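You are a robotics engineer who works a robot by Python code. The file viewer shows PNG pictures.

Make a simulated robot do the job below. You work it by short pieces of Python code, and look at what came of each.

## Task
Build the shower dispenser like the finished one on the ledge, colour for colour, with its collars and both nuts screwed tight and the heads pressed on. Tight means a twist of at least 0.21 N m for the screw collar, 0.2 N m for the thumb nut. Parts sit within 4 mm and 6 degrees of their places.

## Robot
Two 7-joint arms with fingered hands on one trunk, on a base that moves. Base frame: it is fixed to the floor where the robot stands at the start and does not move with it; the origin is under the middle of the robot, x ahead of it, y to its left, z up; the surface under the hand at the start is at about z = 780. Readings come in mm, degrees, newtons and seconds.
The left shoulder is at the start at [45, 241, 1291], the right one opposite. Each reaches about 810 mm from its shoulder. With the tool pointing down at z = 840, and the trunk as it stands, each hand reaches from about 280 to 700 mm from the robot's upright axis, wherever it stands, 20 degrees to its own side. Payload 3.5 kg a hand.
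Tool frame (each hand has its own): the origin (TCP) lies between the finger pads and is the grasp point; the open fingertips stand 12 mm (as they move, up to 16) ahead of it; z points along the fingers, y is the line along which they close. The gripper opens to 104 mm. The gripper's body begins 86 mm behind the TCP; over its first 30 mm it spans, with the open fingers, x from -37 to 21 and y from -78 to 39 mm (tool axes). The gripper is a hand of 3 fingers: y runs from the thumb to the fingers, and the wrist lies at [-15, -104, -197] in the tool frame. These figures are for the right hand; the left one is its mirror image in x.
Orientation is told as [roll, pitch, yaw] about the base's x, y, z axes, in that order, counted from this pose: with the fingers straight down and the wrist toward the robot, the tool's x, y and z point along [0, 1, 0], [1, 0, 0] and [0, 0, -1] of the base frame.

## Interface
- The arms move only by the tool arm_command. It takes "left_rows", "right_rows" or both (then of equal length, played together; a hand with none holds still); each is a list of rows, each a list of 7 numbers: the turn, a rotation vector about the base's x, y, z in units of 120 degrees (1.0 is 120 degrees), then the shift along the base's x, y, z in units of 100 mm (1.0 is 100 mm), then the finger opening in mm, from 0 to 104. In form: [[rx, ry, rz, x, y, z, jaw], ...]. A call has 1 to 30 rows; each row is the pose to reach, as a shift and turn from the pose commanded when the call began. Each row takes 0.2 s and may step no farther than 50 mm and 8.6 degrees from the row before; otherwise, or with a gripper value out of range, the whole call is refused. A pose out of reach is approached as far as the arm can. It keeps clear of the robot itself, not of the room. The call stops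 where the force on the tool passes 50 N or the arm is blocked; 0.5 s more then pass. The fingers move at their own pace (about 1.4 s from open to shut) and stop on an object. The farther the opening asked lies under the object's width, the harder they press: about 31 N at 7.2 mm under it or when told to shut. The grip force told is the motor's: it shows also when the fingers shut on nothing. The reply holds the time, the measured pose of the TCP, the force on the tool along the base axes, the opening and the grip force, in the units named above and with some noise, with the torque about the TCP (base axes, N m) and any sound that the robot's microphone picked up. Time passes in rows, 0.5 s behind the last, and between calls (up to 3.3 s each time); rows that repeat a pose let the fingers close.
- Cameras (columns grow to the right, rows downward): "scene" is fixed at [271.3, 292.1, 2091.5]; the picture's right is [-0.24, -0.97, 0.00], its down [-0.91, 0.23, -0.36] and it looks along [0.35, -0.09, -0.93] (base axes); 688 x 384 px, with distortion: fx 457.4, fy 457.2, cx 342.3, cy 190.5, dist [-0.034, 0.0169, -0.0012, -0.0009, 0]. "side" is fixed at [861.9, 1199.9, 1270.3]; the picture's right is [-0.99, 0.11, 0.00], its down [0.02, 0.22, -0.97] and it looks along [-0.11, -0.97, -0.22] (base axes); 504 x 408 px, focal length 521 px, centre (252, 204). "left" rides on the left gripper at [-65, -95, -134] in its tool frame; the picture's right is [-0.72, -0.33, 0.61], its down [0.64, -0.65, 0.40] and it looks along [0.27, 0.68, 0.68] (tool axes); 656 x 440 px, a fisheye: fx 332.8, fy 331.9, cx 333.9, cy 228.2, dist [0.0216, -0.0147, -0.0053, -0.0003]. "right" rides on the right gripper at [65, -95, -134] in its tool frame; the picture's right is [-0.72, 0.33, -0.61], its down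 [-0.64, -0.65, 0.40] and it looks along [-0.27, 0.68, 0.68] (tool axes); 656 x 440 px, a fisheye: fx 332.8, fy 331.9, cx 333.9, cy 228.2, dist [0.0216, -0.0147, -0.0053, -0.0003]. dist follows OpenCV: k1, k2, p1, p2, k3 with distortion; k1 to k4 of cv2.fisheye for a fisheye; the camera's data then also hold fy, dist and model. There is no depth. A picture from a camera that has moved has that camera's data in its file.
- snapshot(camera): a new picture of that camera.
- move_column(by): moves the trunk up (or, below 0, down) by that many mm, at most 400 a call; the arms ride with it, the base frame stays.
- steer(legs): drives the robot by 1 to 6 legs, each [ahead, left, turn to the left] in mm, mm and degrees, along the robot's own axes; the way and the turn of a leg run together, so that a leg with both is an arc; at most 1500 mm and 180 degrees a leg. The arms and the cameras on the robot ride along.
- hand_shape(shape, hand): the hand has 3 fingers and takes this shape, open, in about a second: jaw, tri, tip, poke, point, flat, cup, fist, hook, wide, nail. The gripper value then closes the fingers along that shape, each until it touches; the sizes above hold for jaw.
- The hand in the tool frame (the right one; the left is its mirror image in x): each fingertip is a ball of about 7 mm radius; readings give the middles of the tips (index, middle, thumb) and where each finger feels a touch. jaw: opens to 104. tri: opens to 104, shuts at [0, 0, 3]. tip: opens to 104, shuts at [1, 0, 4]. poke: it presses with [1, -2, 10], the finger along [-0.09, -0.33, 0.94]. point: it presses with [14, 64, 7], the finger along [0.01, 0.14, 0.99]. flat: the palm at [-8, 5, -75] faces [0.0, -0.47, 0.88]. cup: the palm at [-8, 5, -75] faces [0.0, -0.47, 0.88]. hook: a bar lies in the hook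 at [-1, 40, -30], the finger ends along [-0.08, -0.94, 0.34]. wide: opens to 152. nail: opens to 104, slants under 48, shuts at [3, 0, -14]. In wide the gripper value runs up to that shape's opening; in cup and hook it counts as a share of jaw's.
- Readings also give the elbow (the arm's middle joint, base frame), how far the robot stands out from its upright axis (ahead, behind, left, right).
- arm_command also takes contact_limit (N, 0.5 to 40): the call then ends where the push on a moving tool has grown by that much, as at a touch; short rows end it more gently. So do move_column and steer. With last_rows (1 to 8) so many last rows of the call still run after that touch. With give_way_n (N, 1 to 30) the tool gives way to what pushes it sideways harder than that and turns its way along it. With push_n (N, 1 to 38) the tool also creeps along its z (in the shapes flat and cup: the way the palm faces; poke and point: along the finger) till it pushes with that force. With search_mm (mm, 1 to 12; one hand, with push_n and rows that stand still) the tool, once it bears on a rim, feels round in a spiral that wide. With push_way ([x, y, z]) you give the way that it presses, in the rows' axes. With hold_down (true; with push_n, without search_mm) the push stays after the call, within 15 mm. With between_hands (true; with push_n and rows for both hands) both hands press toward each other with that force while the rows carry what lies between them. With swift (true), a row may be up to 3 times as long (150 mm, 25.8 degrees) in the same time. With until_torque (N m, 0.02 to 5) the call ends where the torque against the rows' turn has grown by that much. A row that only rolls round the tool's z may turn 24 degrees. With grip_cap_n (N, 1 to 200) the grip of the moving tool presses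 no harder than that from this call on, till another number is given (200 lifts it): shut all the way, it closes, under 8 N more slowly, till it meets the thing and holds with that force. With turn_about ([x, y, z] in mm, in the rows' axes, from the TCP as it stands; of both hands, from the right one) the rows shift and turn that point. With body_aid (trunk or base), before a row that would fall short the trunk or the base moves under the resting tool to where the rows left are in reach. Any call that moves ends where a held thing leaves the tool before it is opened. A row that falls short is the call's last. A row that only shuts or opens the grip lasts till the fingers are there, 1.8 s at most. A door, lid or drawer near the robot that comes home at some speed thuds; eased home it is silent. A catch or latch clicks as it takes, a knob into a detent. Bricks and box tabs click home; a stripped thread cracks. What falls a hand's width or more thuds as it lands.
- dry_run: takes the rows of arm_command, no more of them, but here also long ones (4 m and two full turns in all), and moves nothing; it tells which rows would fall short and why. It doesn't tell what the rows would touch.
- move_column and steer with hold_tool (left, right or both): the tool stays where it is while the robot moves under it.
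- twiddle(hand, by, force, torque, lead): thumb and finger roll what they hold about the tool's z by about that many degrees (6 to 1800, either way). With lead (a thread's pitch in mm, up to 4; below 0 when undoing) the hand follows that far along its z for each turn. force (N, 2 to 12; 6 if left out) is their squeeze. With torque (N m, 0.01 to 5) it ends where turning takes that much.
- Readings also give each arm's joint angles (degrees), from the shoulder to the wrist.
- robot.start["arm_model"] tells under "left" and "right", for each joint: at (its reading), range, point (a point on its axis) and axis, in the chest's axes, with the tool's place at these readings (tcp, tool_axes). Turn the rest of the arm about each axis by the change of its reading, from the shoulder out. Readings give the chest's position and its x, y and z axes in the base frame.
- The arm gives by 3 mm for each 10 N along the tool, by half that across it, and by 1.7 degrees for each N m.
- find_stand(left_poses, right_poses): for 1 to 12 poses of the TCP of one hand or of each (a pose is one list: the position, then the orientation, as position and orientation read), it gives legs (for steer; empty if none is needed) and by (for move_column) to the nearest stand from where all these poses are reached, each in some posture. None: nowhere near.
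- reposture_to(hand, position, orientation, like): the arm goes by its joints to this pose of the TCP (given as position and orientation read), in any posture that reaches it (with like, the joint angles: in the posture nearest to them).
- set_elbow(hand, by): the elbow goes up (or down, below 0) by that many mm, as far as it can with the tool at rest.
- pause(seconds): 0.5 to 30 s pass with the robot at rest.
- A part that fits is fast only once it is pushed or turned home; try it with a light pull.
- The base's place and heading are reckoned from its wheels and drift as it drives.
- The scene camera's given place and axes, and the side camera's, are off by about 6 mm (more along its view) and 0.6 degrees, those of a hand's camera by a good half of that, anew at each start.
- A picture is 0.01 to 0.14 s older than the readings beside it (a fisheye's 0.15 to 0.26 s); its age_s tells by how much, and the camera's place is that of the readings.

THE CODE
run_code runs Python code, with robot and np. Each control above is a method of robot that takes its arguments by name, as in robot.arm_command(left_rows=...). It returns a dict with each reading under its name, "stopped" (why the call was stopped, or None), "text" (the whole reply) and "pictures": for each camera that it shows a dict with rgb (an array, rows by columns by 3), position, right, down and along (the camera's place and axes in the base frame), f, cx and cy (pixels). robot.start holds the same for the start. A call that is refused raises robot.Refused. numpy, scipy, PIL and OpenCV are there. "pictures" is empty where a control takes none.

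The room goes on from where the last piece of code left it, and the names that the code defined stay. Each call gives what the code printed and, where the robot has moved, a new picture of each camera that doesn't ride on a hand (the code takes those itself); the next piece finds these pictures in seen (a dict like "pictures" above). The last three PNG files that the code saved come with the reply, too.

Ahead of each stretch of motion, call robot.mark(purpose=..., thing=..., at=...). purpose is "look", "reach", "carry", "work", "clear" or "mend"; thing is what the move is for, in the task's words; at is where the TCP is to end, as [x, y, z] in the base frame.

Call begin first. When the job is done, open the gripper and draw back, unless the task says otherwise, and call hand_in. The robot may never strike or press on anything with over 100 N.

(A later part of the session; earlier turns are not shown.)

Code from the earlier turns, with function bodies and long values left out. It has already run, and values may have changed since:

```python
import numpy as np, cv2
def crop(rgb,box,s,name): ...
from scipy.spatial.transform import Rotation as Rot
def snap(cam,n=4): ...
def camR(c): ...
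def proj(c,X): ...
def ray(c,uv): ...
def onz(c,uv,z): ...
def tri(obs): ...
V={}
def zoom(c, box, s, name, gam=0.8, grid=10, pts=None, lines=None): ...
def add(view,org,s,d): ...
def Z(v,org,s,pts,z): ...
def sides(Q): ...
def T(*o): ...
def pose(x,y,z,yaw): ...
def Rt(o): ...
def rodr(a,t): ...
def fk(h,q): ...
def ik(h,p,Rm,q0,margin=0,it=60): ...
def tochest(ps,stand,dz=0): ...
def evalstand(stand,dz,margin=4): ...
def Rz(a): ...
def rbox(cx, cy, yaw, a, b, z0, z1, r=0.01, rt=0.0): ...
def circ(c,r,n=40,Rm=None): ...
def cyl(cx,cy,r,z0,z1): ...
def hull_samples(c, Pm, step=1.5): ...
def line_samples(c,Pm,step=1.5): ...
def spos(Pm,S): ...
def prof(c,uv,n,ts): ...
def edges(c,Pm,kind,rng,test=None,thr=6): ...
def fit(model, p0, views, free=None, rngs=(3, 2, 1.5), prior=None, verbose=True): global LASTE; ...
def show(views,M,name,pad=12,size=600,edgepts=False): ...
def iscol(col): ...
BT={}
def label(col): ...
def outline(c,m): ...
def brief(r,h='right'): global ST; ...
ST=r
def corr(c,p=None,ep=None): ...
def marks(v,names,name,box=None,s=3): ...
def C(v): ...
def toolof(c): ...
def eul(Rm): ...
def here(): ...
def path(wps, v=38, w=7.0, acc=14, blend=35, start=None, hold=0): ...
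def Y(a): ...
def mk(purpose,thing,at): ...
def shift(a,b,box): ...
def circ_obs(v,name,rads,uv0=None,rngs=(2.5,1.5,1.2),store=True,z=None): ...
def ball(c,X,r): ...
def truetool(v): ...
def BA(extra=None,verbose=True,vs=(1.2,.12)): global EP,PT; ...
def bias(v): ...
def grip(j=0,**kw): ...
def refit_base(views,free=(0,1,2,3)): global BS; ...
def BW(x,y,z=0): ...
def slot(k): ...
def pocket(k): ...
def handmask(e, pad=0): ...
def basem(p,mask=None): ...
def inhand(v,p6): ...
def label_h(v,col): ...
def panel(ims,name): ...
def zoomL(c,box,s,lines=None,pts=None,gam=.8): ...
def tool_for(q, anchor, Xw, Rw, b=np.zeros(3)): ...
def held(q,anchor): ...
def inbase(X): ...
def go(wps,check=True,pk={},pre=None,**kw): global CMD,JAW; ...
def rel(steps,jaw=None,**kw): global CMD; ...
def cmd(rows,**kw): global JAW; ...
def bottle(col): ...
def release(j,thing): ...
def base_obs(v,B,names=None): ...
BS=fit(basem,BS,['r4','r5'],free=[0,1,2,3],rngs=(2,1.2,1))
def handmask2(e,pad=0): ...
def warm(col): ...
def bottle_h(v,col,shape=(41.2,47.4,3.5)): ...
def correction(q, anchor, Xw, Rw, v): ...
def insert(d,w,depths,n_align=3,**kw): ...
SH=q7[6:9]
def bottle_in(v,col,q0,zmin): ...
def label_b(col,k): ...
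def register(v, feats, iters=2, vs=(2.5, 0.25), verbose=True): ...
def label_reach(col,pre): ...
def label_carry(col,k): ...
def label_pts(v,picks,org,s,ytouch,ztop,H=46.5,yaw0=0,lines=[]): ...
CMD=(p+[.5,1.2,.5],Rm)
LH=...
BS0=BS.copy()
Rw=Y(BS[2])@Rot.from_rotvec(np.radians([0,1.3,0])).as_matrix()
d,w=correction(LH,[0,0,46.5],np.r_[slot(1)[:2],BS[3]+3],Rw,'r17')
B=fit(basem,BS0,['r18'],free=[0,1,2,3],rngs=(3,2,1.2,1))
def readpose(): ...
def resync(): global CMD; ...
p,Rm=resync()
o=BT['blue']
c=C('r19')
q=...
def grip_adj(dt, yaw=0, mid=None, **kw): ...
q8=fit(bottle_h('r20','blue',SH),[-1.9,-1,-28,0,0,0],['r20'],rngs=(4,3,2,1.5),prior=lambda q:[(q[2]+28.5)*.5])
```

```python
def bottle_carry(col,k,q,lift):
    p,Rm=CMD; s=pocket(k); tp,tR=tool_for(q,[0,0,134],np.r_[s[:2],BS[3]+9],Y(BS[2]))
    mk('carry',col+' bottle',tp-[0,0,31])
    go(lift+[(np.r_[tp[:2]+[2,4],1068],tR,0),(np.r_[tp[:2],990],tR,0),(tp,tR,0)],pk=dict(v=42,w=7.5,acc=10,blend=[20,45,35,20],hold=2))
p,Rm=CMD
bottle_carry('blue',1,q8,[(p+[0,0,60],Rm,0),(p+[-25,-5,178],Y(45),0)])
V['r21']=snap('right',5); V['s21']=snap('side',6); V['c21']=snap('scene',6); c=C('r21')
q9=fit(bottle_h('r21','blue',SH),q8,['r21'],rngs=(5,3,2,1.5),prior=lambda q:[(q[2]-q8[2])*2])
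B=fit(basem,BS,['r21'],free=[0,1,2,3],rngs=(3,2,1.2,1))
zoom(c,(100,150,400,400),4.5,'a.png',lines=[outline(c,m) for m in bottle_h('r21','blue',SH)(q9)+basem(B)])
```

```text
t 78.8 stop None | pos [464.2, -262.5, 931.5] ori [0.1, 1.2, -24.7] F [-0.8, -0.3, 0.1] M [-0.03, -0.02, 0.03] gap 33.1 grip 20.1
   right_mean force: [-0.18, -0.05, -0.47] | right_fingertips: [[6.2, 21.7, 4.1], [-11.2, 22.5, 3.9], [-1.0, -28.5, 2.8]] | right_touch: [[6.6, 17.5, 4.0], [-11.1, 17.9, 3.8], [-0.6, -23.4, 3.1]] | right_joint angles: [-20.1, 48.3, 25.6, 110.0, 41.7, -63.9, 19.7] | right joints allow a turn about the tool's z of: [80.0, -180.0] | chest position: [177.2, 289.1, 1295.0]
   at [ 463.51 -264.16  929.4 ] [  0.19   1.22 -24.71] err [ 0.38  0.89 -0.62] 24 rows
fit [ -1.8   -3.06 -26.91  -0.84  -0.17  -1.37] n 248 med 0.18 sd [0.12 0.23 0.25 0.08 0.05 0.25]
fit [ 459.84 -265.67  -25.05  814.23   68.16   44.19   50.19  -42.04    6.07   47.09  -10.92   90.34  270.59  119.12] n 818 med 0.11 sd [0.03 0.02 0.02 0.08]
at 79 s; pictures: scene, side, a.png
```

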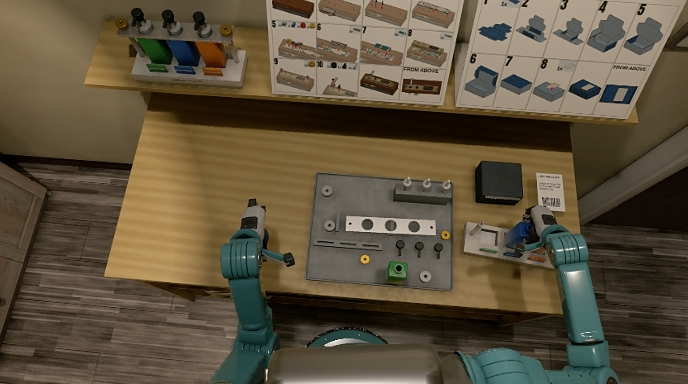

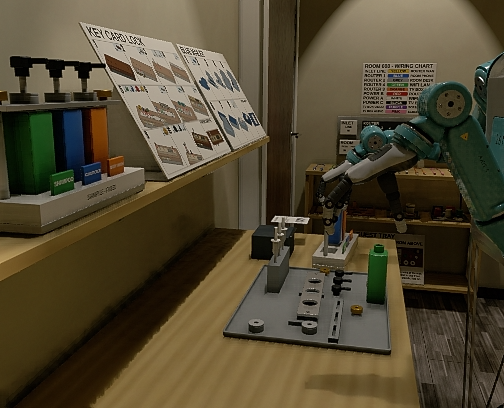

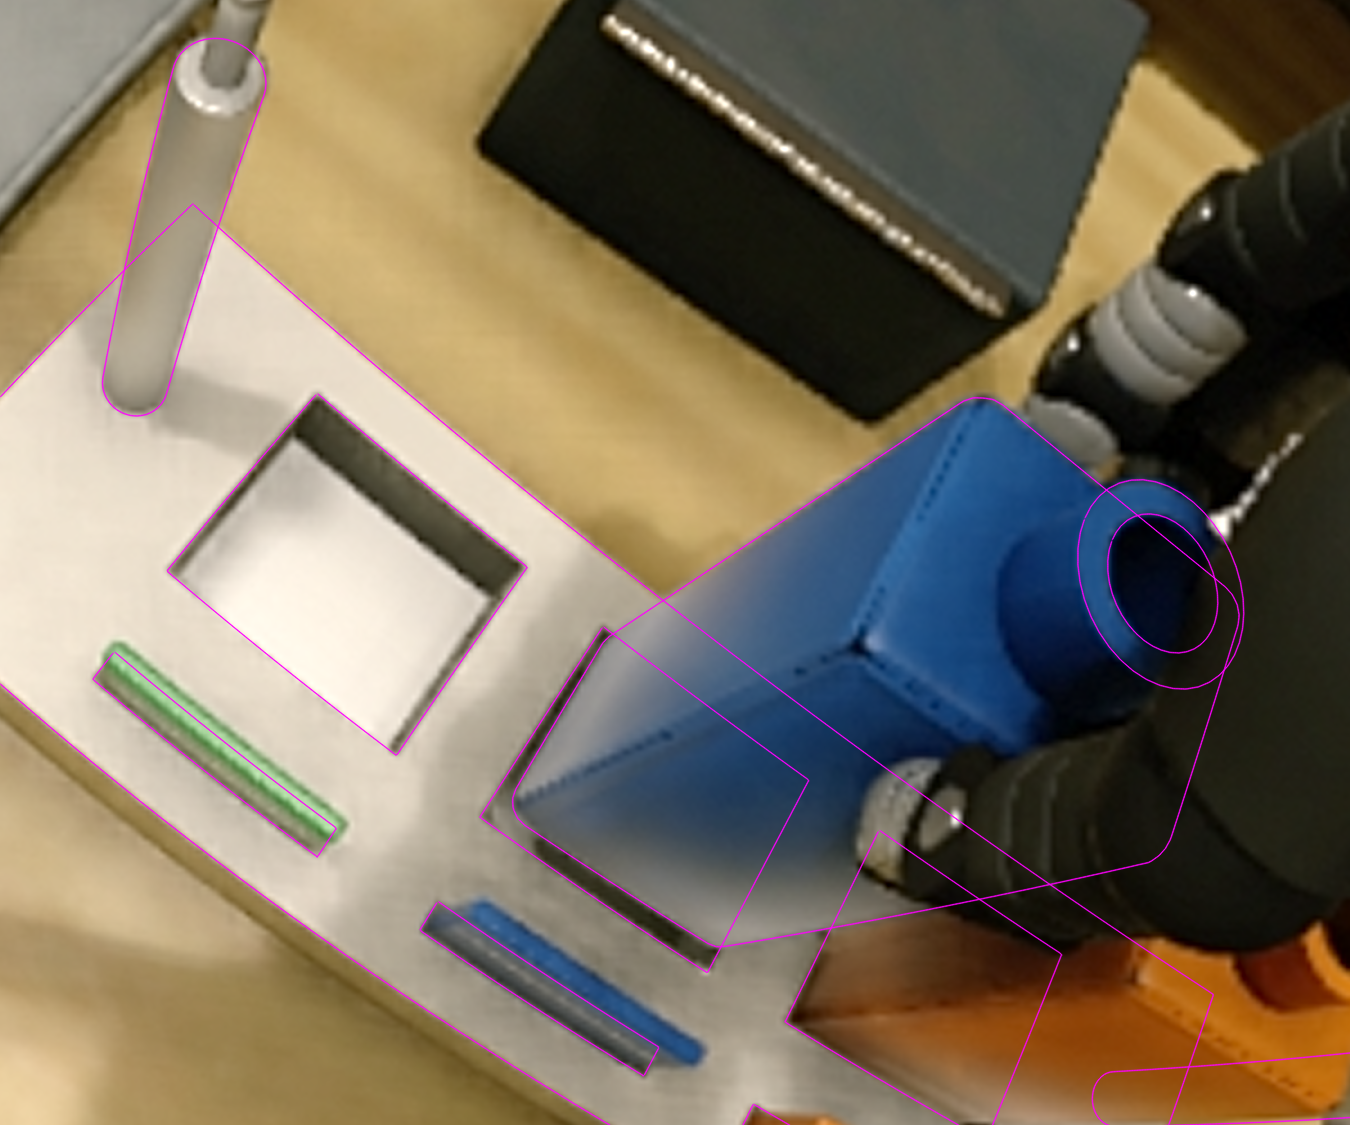

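```python
BS0=BS.copy(); BS[:4]=B[:4]; s=pocket(1)
o,Rm=inhand('r21',q9); print('bottom',inbase(o+Rm@[0,0,134]),eul(Rm))
d,w=correction(q9,[0,0,134],np.r_[s[:2],BS[3]+4],Y(BS[2]),'r21'); print(d,w)
r=insert(d,w,[2,4,7,11,15,19,22,24,26,28],n_align=2,contact_limit=4)
V['r22']=snap('right',4); c=C('r22')
B=fit(basem,BS0,['r22'],free=[0,1,2,3],rngs=(3,2,1.2,1)); BS[:4]=B[:4]
q10=bottle_in('r22','blue',q9,BS[3]+3); o,Rm=inhand('r22',q10)
print('top',inbase(o),'bottom',inbase(o+Rm@[0,0,134]),eul(Rm)); BS[:4]=BS0[:4]
zoom(c,(100,150,400,400),4.5,'a.png',lines=[outline(c,m) for m in bottle_h('r22','blue',SH)(q10)])
```

```text
bottom [-0.67  1.07  8.13] [  0.03   0.37 -23.34]
[-0.44 -1.02 -4.11] [-0.18 -0.33 -1.7 ]
t 81.5 stop None | pos [464.6, -263.1, 900.0] ori [0.1, 1.2, -26.0] F [0.2, -0.4, 2.7] M [0.01, 0.06, 0.01] gap 33.3 grip 20.5
   right_fingertips: [[6.2, 21.7, 4.1], [-11.2, 22.5, 3.9], [0.3, -28.9, 3.2]] | right_touch: [[6.3, 17.5, 4.4], [-10.3, 18.1, 4.4], [0.1, -24.0, 3.5]] | right_joint angles: [-18.9, 45.9, 22.2, 106.4, 38.3, -60.2, 19.7] | right joints allow a turn about the tool's z of: [210.0, -180.0] | chest position: [177.0, 289.3, 1295.1]
   at [ 462.29 -264.71  899.98] [  0.17   1.12 -25.95]
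fit [ 459.43 -265.06  -24.96  815.15   68.16   44.19   50.19  -42.04    6.07   47.09  -10.92   90.34  270.59  119.12] n 924 med 0.14 sd [0.03 0.02 0.02 0.06]
fit [ -0.71  -3.97 -27.68  -0.97  -0.25   0.97] n 166 med 0.18 sd [0.13 0.24 0.28 0.18 0.13 0.46]
top [ -1.     0.8  112.58] bottom [ -1.35   0.6  -21.42] [ -0.09   0.14 -26.92]
at 82 s; pictures: scene, side, a.png
```

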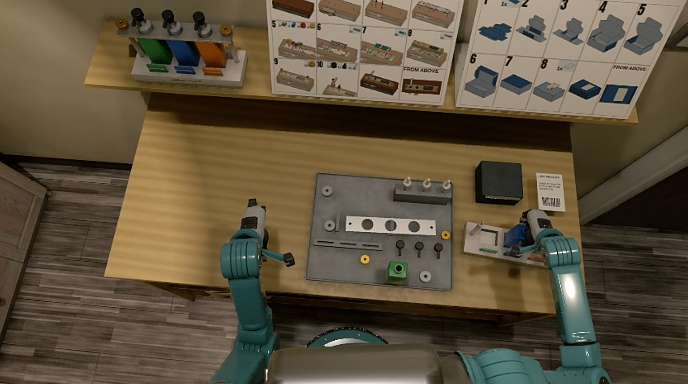

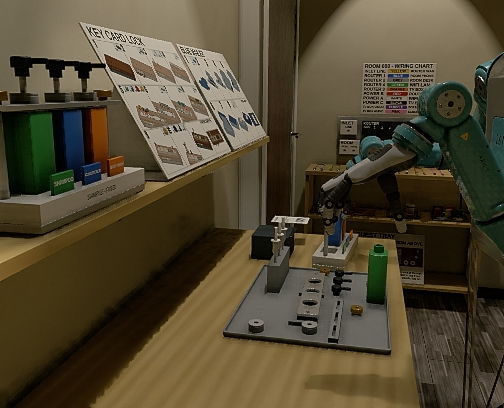

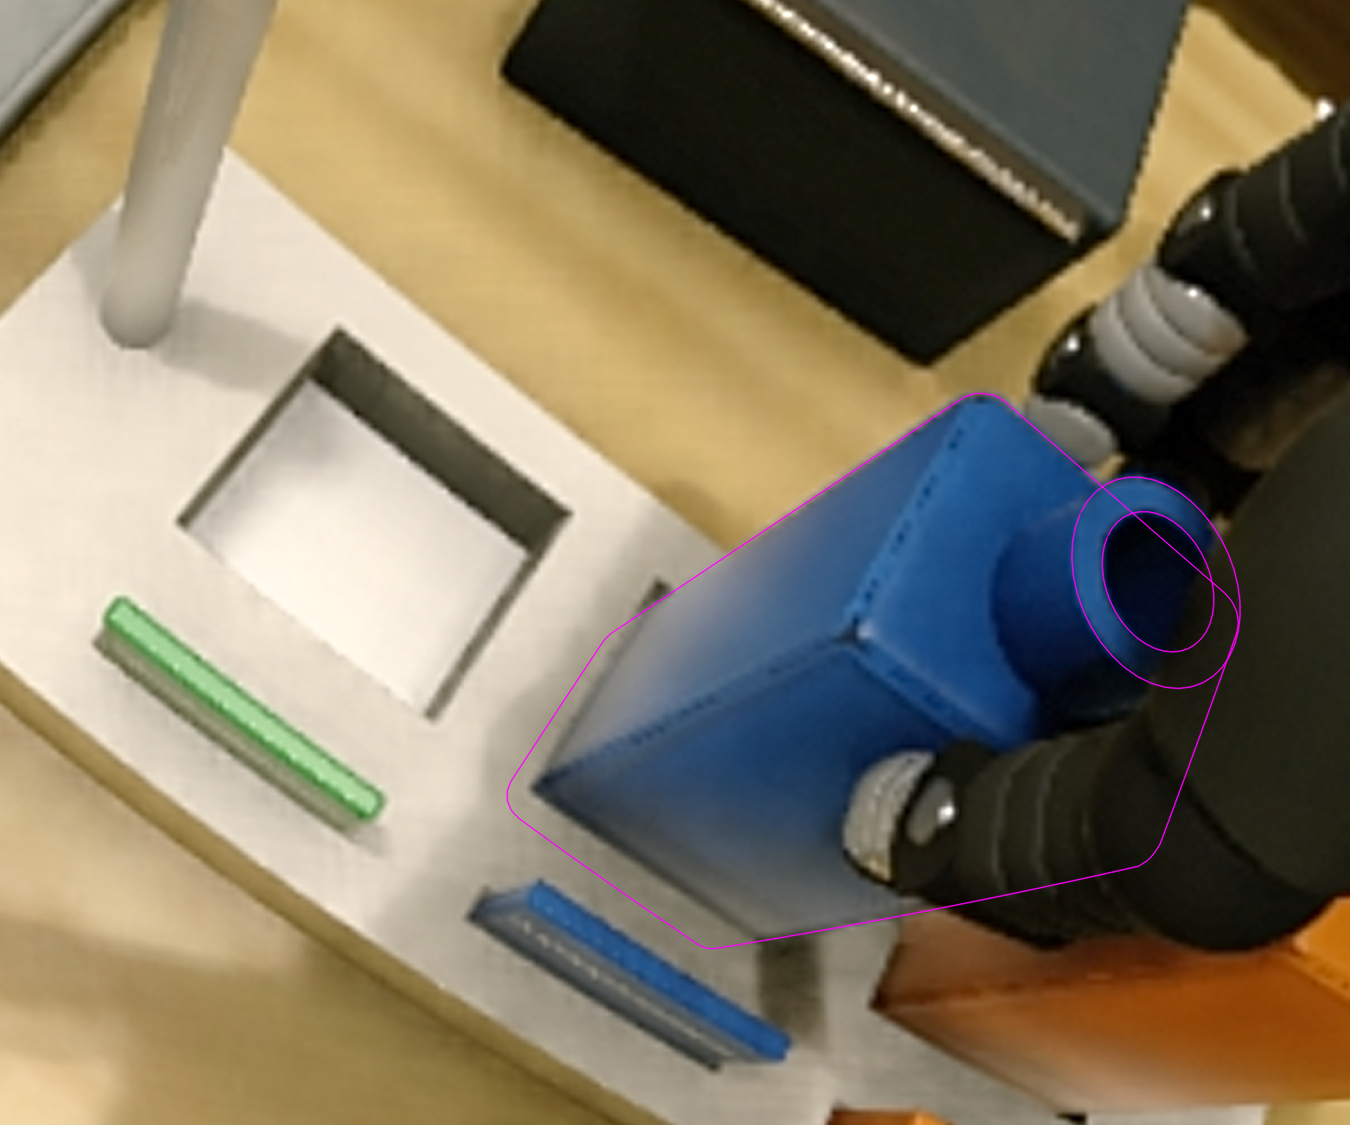

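```python
BT['green']=fit(bottle('green'),BT['green'],['c21','s21','left0','right1'],prior=lambda q:(q[6]-4)*.5)
o=BT['green']; print(PT['green'])
p,Rm=resync()
def wp_green(tilt): return [(p+[0,0,50],Rm,58),(p+[3,30,75],Y(-25),60),(np.r_[o[:2]+[6,-14],962],Rt([0,tilt,o[2]]),66),(np.r_[o[:2],893],Y(o[2]),66)]
for t in (0,-5,-10):
    rows=path(wp_green(t),v=42,w=7,acc=13,blend=[15,40,35],start=CMD); print(t,len(rows),robot.dry_run(right_rows=rows)['text'])
```

```text
fit [450.26  90.51 -21.59  41.43  47.01 903.23   5.48] n 230 med 0.15 sd [0.11 0.08 0.34 0.28 0.27 0.34 0.49]
[449.84  90.63 919.58]
0 14 right hand would fall short: row 9, 10, 11 (row 9: joint 4 at its end (1 is at the shoulder); short by 29.0 mm and 0.0 degrees; another posture of the arm reaches the last pose; with body_aid the robot looks for a place from which the rows are in reach)
right fingertips at the last pose, as now bent (base frame): [[473.0, 88.0, 888.0], [467.0, 72.0, 888.0], [424.0, 101.0, 889.0]]
-5 14 right hand would fall short: row 8, 9, 10, 11 (row 8: joint 4 at its end (1 is at the shoulder); short by 7.0 mm and 0.0 degrees; another posture of the arm reaches the last pose; with body_aid the robot looks for a place from which the rows are in reach)
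right fingertips at the last pose, as now bent (base frame): [[473.0, 88.0, 888.0], [467.0, 72.0, 888.0], [424.0, 101.0, 889.0]]
-10 14 right hand would fall short: row 8, 9, 10, 11 (row 8: joint 4 at its end (1 is at the shoulder); short by 19.0 mm and 1.0 degrees; another posture of the arm reaches the last pose; with body_aid the robot looks for a place from which the rows are in reach)
right fingertips at the last pose, as now bent (base frame): [[473.0, 88.0, 888.0], [467.0, 72.0, 888.0], [424.0, 101.0, 889.0]]
at 82 s; pictures: scene, side
```

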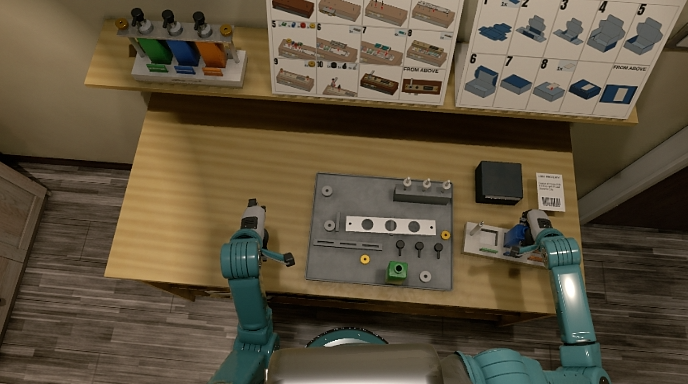

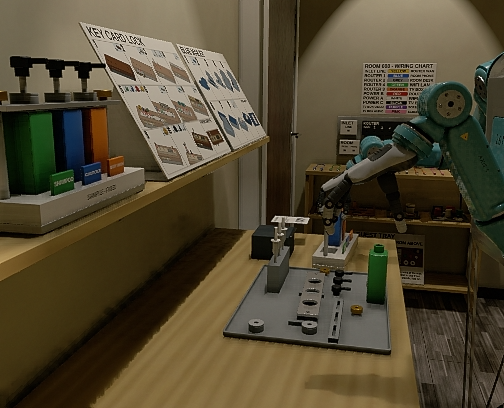

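```python
release(58,'blue bottle')
p,Rm=here(); mk('clear','blue bottle',p+[0,0,70])
r=robot.move_column(by=70); brief(r); print(r['chest position'],r['chest axes'],r['left_position'])
p,Rm=resync(); print(p,eul(Rm))
wps=[(p+[5,60,2],Y(-25),60),(np.r_[o[:2]+[4,-10],968],Y(o[2]),66),(np.r_[o[:2],893],Y(o[2]),66)]
rows=path(wps,v=42,w=7,acc=13,blend=[30,35],start=CMD); print(len(rows),robot.dry_run(right_rows=rows)['text'])
```

```text
t 82.9 stop None | pos [462.7, -263.6, 899.6] ori [0.1, 1.3, -26.0] F [-0.3, -0.1, -0.1] M [-0.01, 0.03, -0.01] gap 56.1 grip 0.0
   right_mean force: [-0.01, -0.15, 1.41] | right_fingertips: [[6.8, 35.4, 4.2], [-10.5, 36.4, 4.0], [0.0, -37.9, 3.0]] | right_joint angles: [-18.9, 45.8, 22.1, 106.3, 38.2, -60.1, 19.7] | right joints allow a turn about the tool's z of: [210.0, -180.0] | chest position: [177.2, 289.1, 1295.0]
t 84.3 stop None | pos [463.4, -264.8, 967.0] ori [0.2, 0.8, -26.3] F [-0.1, -0.2, 0.2] M [0.0, 0.02, 0.0] gap 56.1 grip 0.1
[164.8, 289.4, 1365.2] [[0.9938, -0.1055, -0.0356], [0.1055, 0.9944, 0.0001], [0.0354, -0.0038, 0.9994]] [588.5, 399.4, 1119.3]
[ 462.9  -265.15  966.7 ] [  0.27   0.79 -26.3 ]
13 every row is in reach
right fingertips at the last pose, as now bent (base frame): [[486.0, 84.0, 891.0], [480.0, 68.0, 891.0], [415.0, 106.0, 892.0]]
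at 84 s; pictures: scene, side
```

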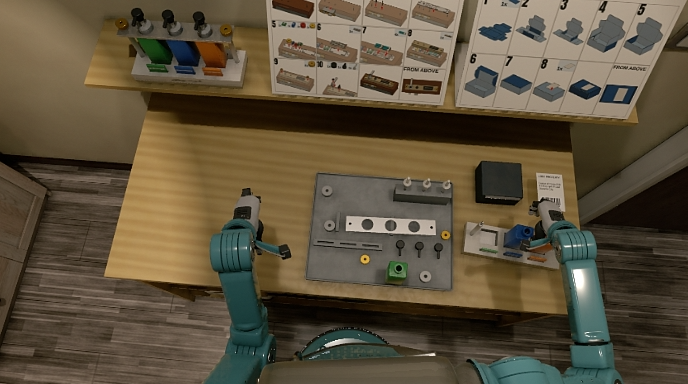

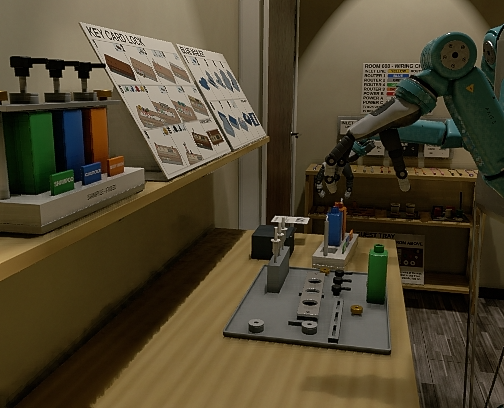

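```python
mk('reach','green bottle',np.r_[o[:2],893])
go(wps,pk=dict(v=42,w=7,acc=13,blend=[30,35],hold=2))
V['r23']=snap('right',4); c=C('r23')
q=fit(bottle_h('r23','green',SH),[0,0,-26.6,0,0,0],['r23'],rngs=(5,3,2,1.5),prior=lambda q:[(q[2]+26.6)*.3,q[3]*3,q[4]*3])
zoom(c,(0,0,656,440),2,'a.png',lines=[outline(c,m) for m in bottle_h('r23','green',SH)(q)],pts=np.array(list(PT.values())))
```

```text
t 87.4 stop None | pos [452.2, 92.3, 894.9] ori [-0.4, -0.1, -21.7] F [0.2, -0.5, 0.2] M [0.08, -0.01, 0.0] gap 65.5 grip 0.2
   right_mean force: [0.03, 0.09, -0.15] | right_fingertips: [[6.2, 39.7, 3.9], [-10.8, 39.4, 4.1], [-0.5, -40.3, 2.7]] | right_joint angles: [-15.0, 11.9, -26.9, 120.3, -24.2, -73.7, 46.6] | right joints allow a turn about the tool's z of: [20.0, -300.0] | chest position: [164.4, 289.5, 1365.7]
   at [450.85  90.85 895.21] [ -0.33  -0.08 -21.57] err [0.59 0.34 2.21] 15 rows
fit [  0.96  -3.19 -29.08   0.49   0.33  -2.15] n 172 med 0.22 sd [0.32 0.67 0.74 0.2  0.12 0.34]
at 87 s; pictures: scene, side, a.png
```

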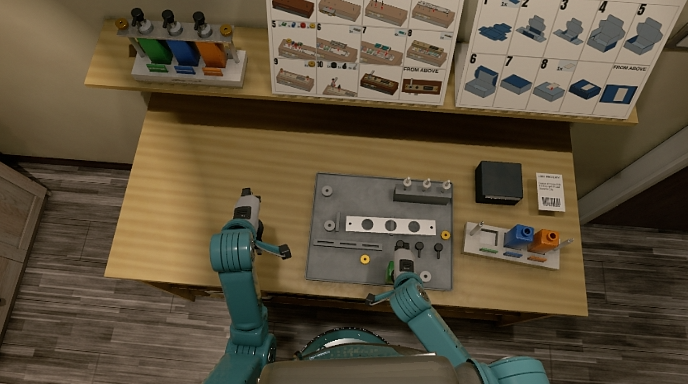

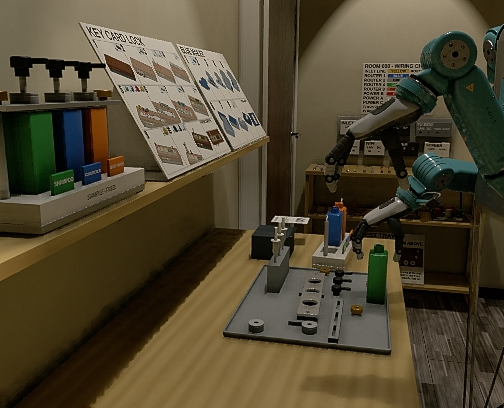

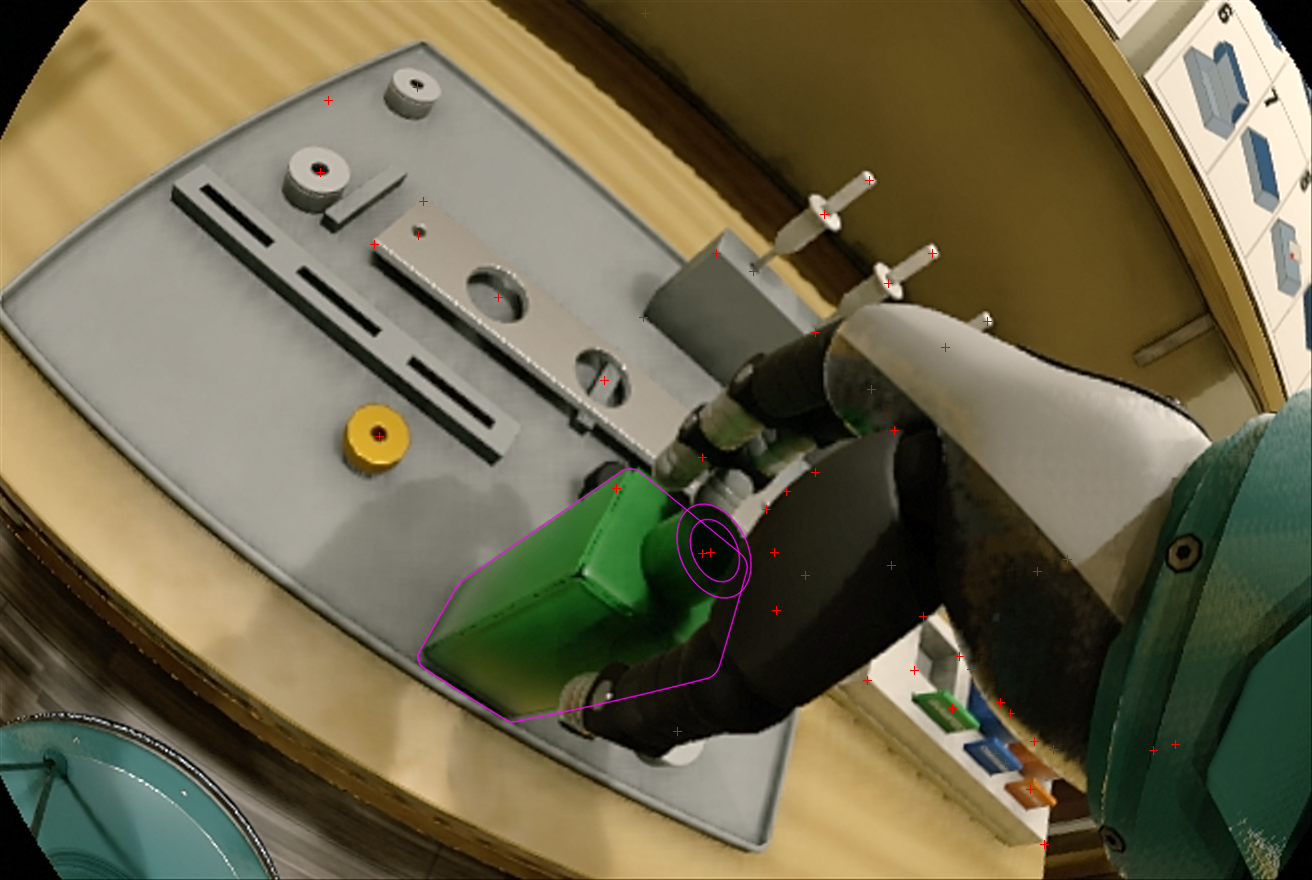

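```python
register('r23',dict(c1=[4.6,15.85],c2=[4.6,15.85],n1=[3.5],ph1=[17.4],ph2=[17.4],pf1=[11]))
p,Rm=truetool('r23'); qb=(np.r_[o[:2],919.6]-p)@Rm; print(qb,eul(Rm))
```

```text
r23 res px [ 0.09 -0.02 -0.05  0.   -0.09 -0.05 -0.07  0.14  0.59 -0.05 -0.16  0.02] dworld [ 0.05 -0.37 -0.96] [ 0.15 -0.05  0.03]
[ -0.    -0.3  -25.38] [ -0.42  -0.   -21.66]
at 87 s; pictures: none, as the robot has not moved
```

```python
r=grip(0,grip_cap_n=20)
V['r24']=snap('right',4); t=np.array(r['right_touch'])
q8=np.array([0,(t[:2,1].mean()+t[2,1])/2-.3,-27,-.5,-.3,0])
p,Rm=CMD
def bottle_carry(col,k,q,lift):
    p,Rm=CMD; s=pocket(k); tp,tR=tool_for(q,[0,0,134],np.r_[s[:2],BS[3]+9],Y(BS[2]))
    mk('carry',col+' bottle',tp-[0,0,31])
    return go(lift+[(np.r_[tp[:2]+[0,3],1066],tR,0),(np.r_[tp[:2],990],tR,0),(tp,tR,0)],pk=dict(v=40,w=7.5,acc=10,blend=[20,45,30,20],hold=2))
r=bottle_carry('green',0,q8,[(p+[0,0,35],Rm,0),(np.array([520,-40,1066.]),Y(-24),0)])
if r is not None:
    V['r25']=snap('right',5); c=C('r25')
    q9=fit(bottle_h('r25','green',SH),q8,['r25'],rngs=(5,3,2,1.5),prior=lambda q:[(q[2]-q8[2])*1])
    B=fit(basem,BS,['r25'],free=[0,1,2,3],rngs=(3,2,1.2,1))
    zoom(c,(100,190,400,440),4.5,'a.png',lines=[outline(c,m) for m in bottle_h('r25','green',SH)(q9)+basem(B)])
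```

```text
t 89.1 stop None | pos [452.3, 92.0, 895.0] ori [-0.4, -0.1, -21.7] F [-0.7, -0.4, -0.7] M [0.0, 0.02, -0.02] gap 36.9 grip 20.2
   right_mean force: [0.07, -0.06, -0.01] | right_fingertips: [[5.9, 23.0, 4.3], [-11.4, 23.8, 4.4], [-0.5, -28.0, 2.5]] | right_touch: [[5.8, 19.8, 3.9], [-11.2, 18.8, 3.7], [0.9, -23.3, 2.5]] | right_joint angles: [-15.0, 11.9, -26.8, 120.3, -24.1, -73.7, 46.6] | right joints allow a turn about the tool's z of: [20.0, -300.0] | chest position: [164.4, 289.5, 1365.6]
t 93.3 stop None | pos [490.8, -202.7, 933.2] ori [-0.1, 0.4, -25.3] F [-0.3, -0.5, -0.3] M [-0.01, -0.01, -0.02] gap 34.8 grip 19.7
   right_mean force: [-0.33, 0.19, -0.82] | right_fingertips: [[6.5, 22.8, 3.6], [-11.4, 23.8, 4.4], [-0.5, -28.0, 2.5]] | right_touch: [[6.5, 19.2, 3.9], [-10.8, 18.9, 3.7], [0.1, -22.6, 3.6]] | right_joint angles: [-6.5, 23.3, 19.8, 105.4, 20.4, -67.3, 8.0] | right joints allow a turn about the tool's z of: [190.0, -180.0] | chest position: [164.5, 289.5, 1365.1]
   at [ 491.14 -202.99  931.94] [ -0.14   0.5  -25.22] err [0.15 0.74 0.86] 19 rows
fit [  0.39  -1.77 -26.3    0.19   0.2   -1.22] n 191 med 0.17 sd [0.15 0.28 0.33 0.08 0.06 0.29]
fit [ 460.28 -264.04  -25.    815.27   68.16   44.19   50.19  -42.04    6.07   47.09  -10.92   90.34  270.59  119.12] n 575 med 0.13 sd [0.04 0.03 0.03 0.13]
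at 93 s; pictures: scene, side, a.png
```

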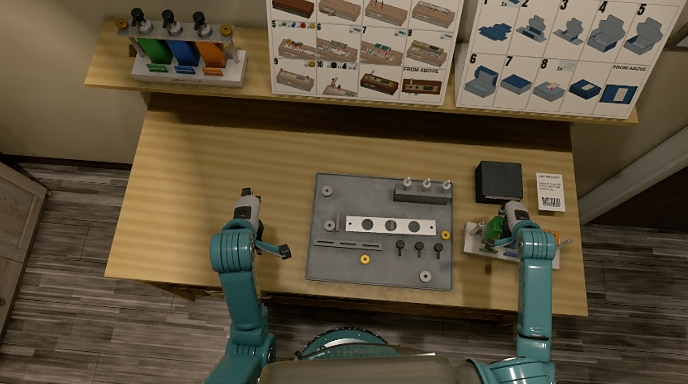

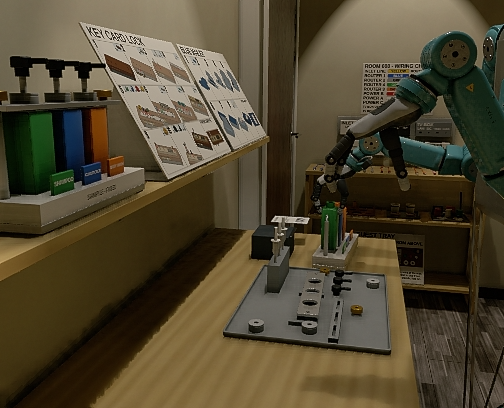

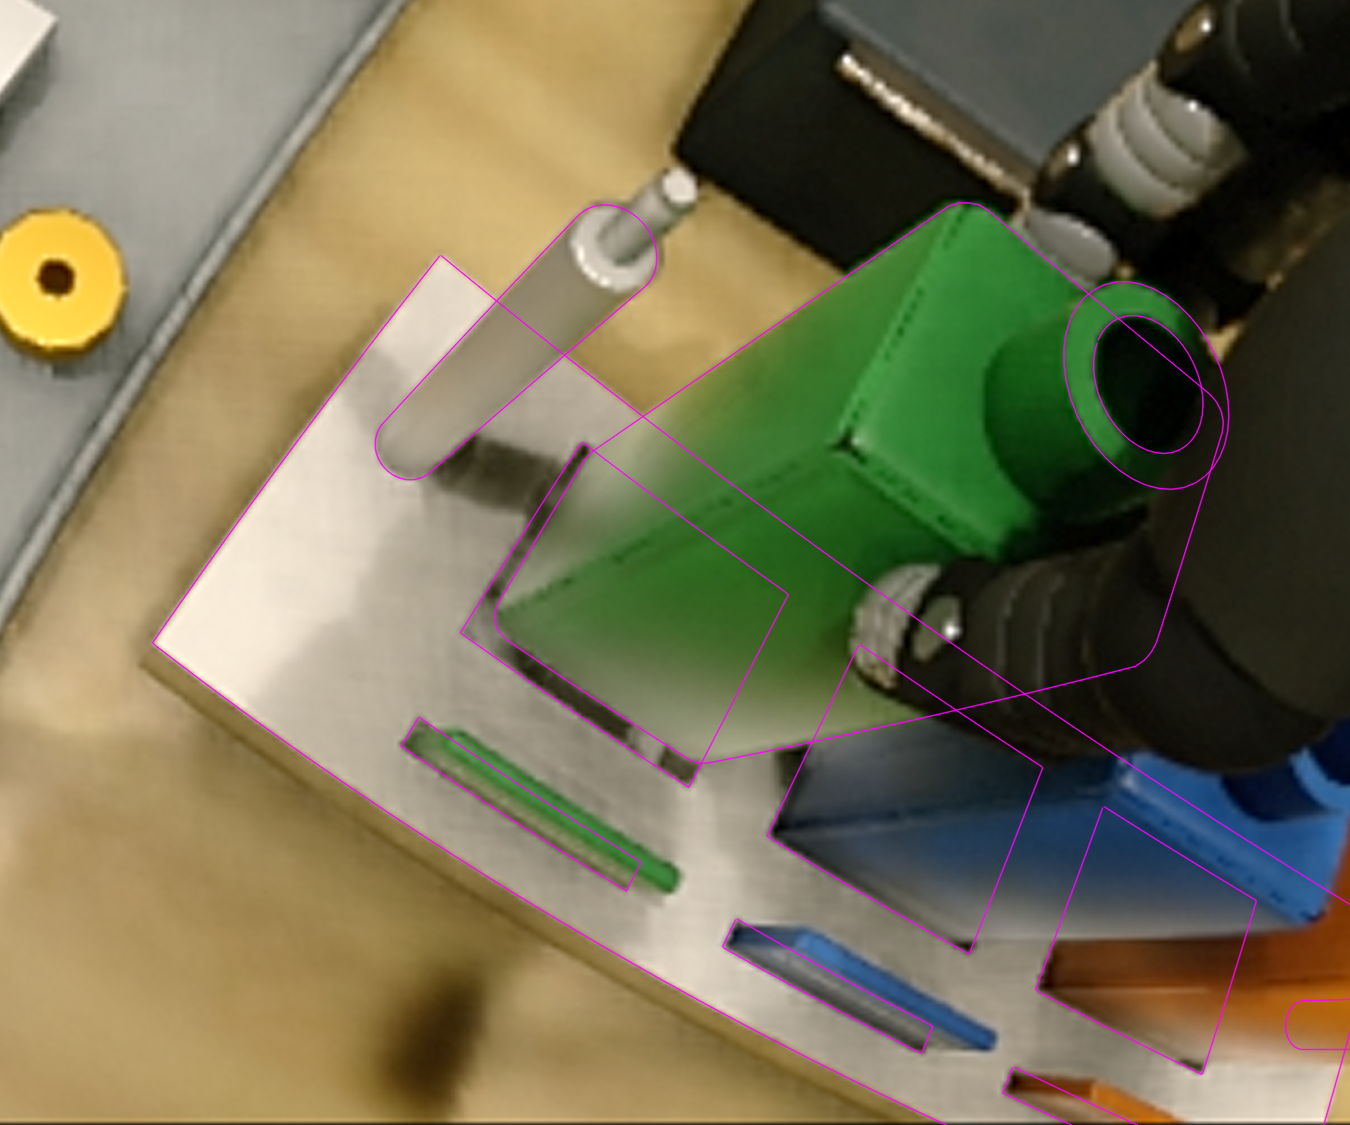

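```python
BS0=BS.copy(); BS[:4]=B[:4]; s=pocket(0)
o,Rm=inhand('r25',q9); print('bottom',inbase(o+Rm@[0,0,134])-[0,BS[4],0],eul(Rm))
d,w=correction(q9,[0,0,134],np.r_[s[:2],BS[3]+4],Y(BS[2]),'r25'); print(d,w)
r=insert(d,w*[1,1,.7],[2,4,7,11,15,19,22,24,26,28],n_align=2,contact_limit=4)
V['r26']=snap('right',4); c=C('r26')
B=fit(basem,BS0,['r26'],free=[0,1,2,3],rngs=(3,2,1.2,1)); BS[:4]=B[:4]
q10=bottle_in('r26','green',q9,BS[3]+3); o,Rm=inhand('r26',q10)
print('top',inbase(o)-[0,BS[4],0],'bottom',inbase(o+Rm@[0,0,134])-[0,BS[4],0],eul(Rm)); BS[:4]=BS0[:4]
zoom(c,(100,190,400,440),4.5,'a.png',lines=[outline(c,m) for m in bottle_h('r26','green',SH)(q10)])
zoom(C('r23'),(360,70,510,190),9,'b.png'); zoom(C('r9'),(30,0,130,70),10,'c.png')
```

```text
bottom [-1.01  0.8   8.99] [  0.07   0.7  -24.  ]
[-0.59 -0.53 -4.95] [-0.35 -0.61 -1.  ]
t 96.1 stop None | pos [491.2, -203.4, 902.4] ori [-0.1, -0.1, -25.7] F [-0.2, -0.2, 2.2] M [0.01, -0.03, 0.01] gap 34.8 grip 20.2
   right_fingertips: [[6.5, 22.8, 3.6], [-11.4, 23.8, 4.4], [-0.5, -28.0, 2.5]] | right_touch: [[6.8, 18.7, 4.1], [-11.0, 19.1, 3.4], [-0.5, -23.1, 2.8]] | right_joint angles: [-7.0, 21.5, 18.8, 100.4, 18.9, -60.9, 7.2] | right joints allow a turn about the tool's z of: [180.0, -140.0] | chest position: [164.3, 289.8, 1365.2]
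   at [ 491.02 -204.26  901.55] [ -0.08  -0.1  -25.83]
fit [ 459.87 -265.14  -25.12  815.89   68.16   44.19   50.19  -42.04    6.07   47.09  -10.92   90.34  270.59  119.12] n 630 med 0.17 sd [0.04 0.03 0.02 0.1 ]
fit [  0.37  -1.79 -26.29   0.72   0.4   -0.7 ] n 162 med 0.13 sd [0.09 0.14 0.16 0.15 0.13 0.62]
top [  0.53   0.62 111.95] bottom [ -0.92   1.38 -22.04] [  0.33   0.62 -25.13]
at 96 s; pictures: scene, side, a.png, b.png, c.png
```

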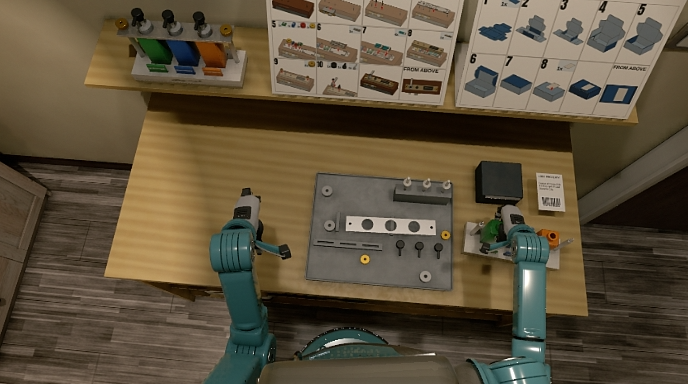

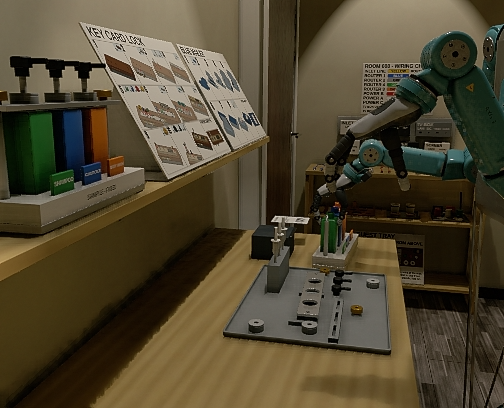

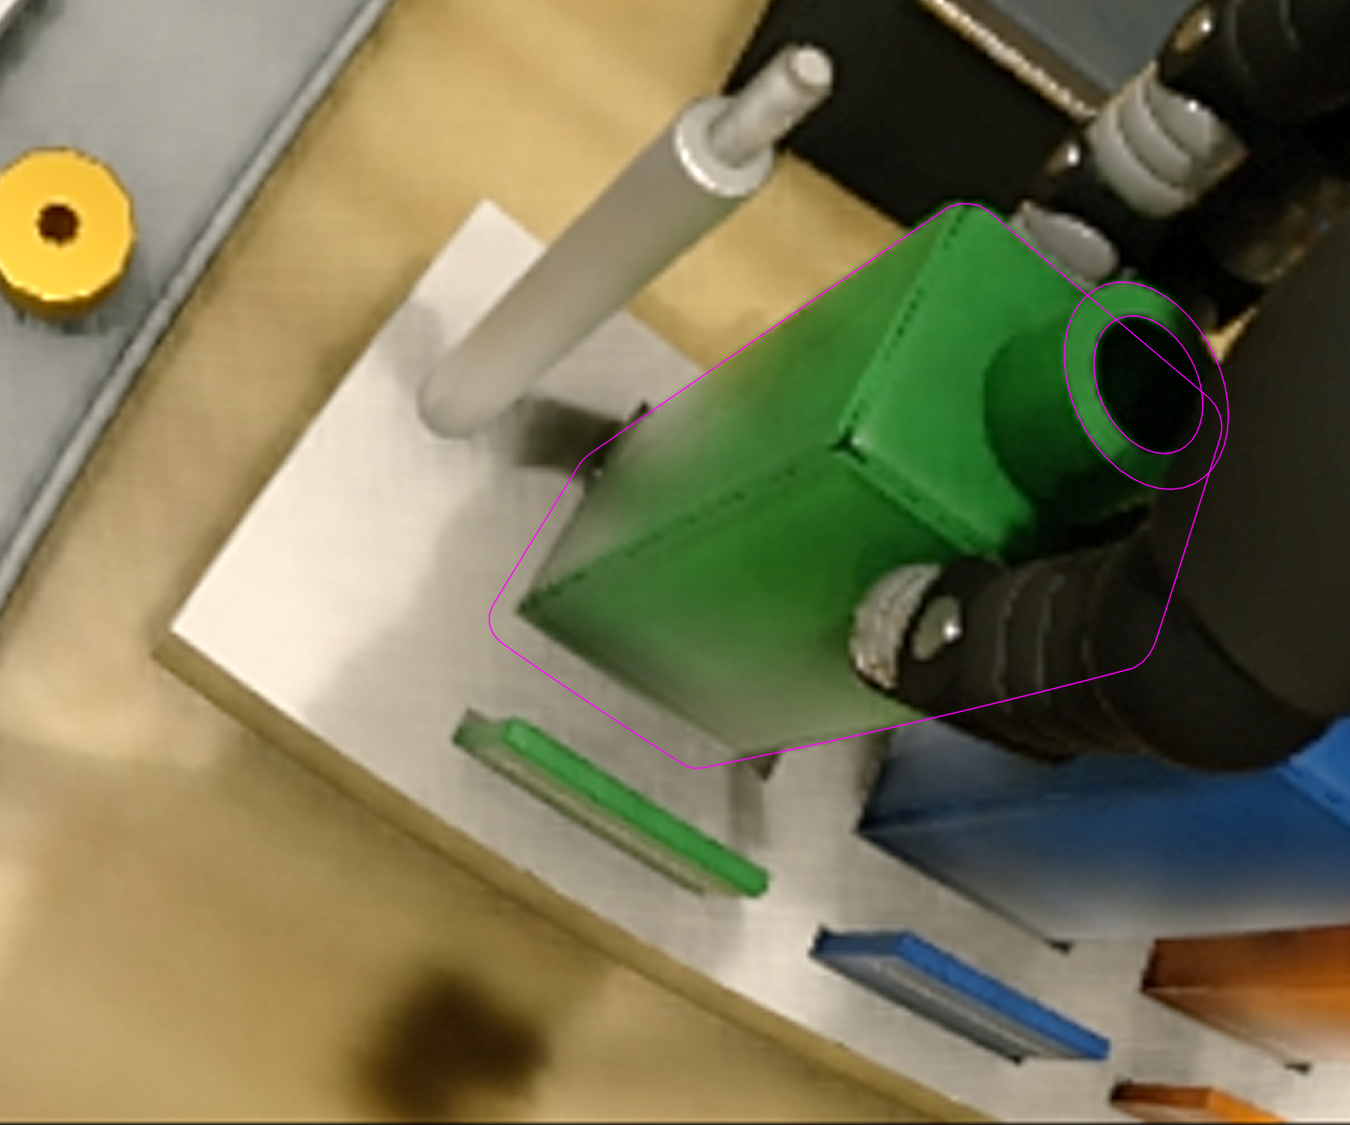

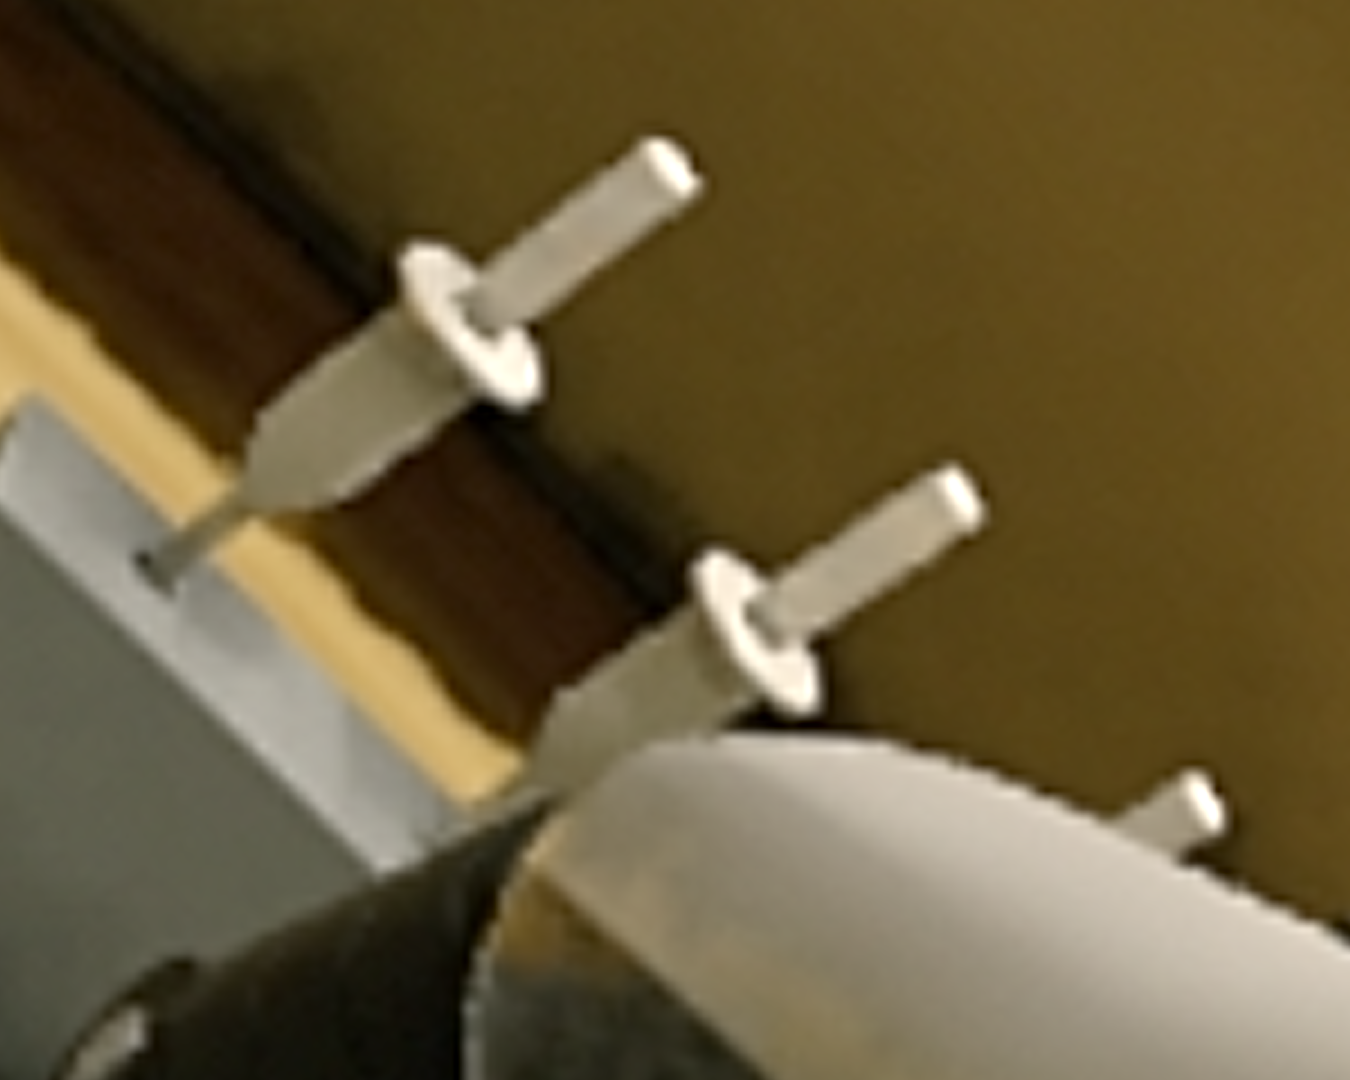

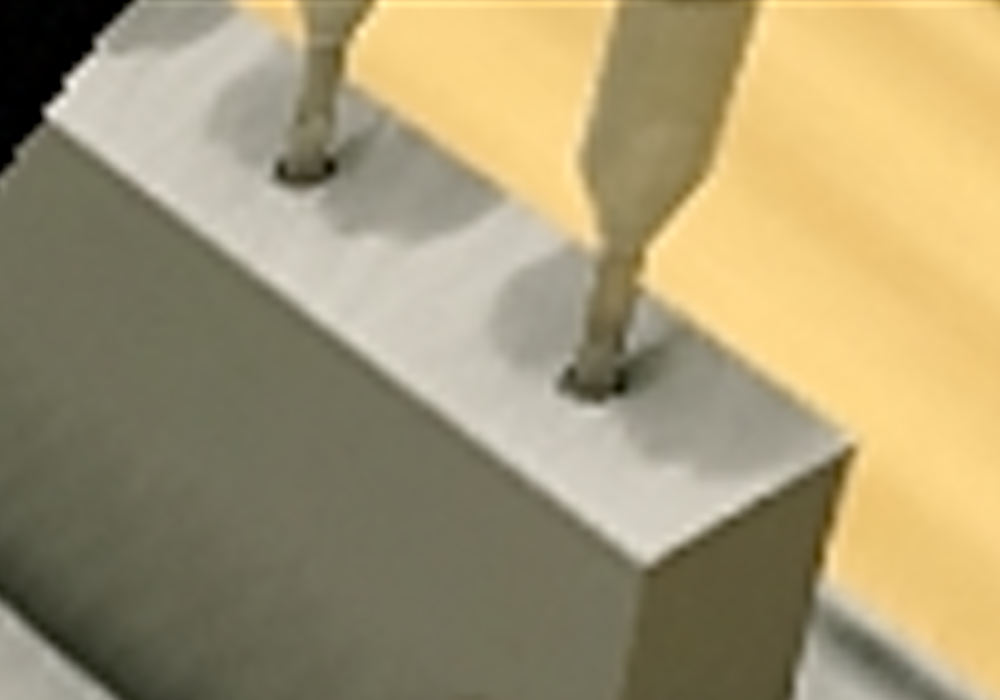

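```python
V['l26']=snap('left',4); V['c26']=snap('scene',6); V['s26']=snap('side',6)
bright=lambda i,o,X,e:np.abs(i[:,0]-i[:,2])<.33*i[:,0]
def axisR(ax,ay): return Rot.from_rotvec(np.radians([ax,ay,0])).as_matrix()
def cylR(o,Rm,r,z0,z1,r1=None): return np.vstack([circ(o+Rm[:,2]*z0,r,Rm=Rm)[:-1],circ(o+Rm[:,2]*z1,r if r1 is None else r1,Rm=Rm)[:-1]])
def pump_w(p):
    x,y,zt,ax,ay,rs,ls,rf,rb=p; Rm=axisR(ax,ay); o=np.array([x,y,zt])
    return [(cylR(o,Rm,rs,0,-ls),'hull',lambda i,o_,X,e:bright(i,o_,X,e)&(X[:,2]>zt-ls+10)),(cylR(o,Rm,rf,-ls,-ls-2),'hull',bright),(cylR(o,Rm,rb,-ls-2,-ls-30),'hull',lambda i,o_,X,e:(X[:,2]<zt-ls-10)&(X[:,2]>zt-ls-28))]
PU={}
for k,vs in [(1,['right0','right1','left0','r23','l10']),(2,['right0','right1','left0','r23']),(3,['right0','right1','left0'])]:
    PU[k]=fit(pump_w,[*PT['pt%d'%k],0,0,4,32,11,7],vs,rngs=(2,1.5,1.2))
    print(PT['rh%d'%k])
show(['right0','right1','left0','r23'],pump_w(PU[1]),'a.png',size=500)
```

```text
fit [675.51  -0.39 942.27   0.08   0.5    3.96  30.69  10.91   7.04] n 291 med 0.21 sd [0.24 0.17 0.25 0.28 0.38 0.09 0.25 0.08 0.12]
[675.68  -0.27 853.82]
fit [658.18 -51.66 942.15   0.27  -0.09   4.04  30.61  10.95   6.62] n 241 med 0.21 sd [0.22 0.15 0.3  0.25 0.39 0.09 0.3  0.08 0.13]
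[658.7  -51.38 853.79]
fit [ 640.87 -102.63  941.92    0.09    0.36    3.86   30.16   11.03    6.57] n 167 med 0.21 sd [0.31 0.21 0.58 0.38 0.58 0.16 0.58 0.08 0.17]
[ 641.76 -102.79  853.82]
at 96 s; pictures: a.png
```

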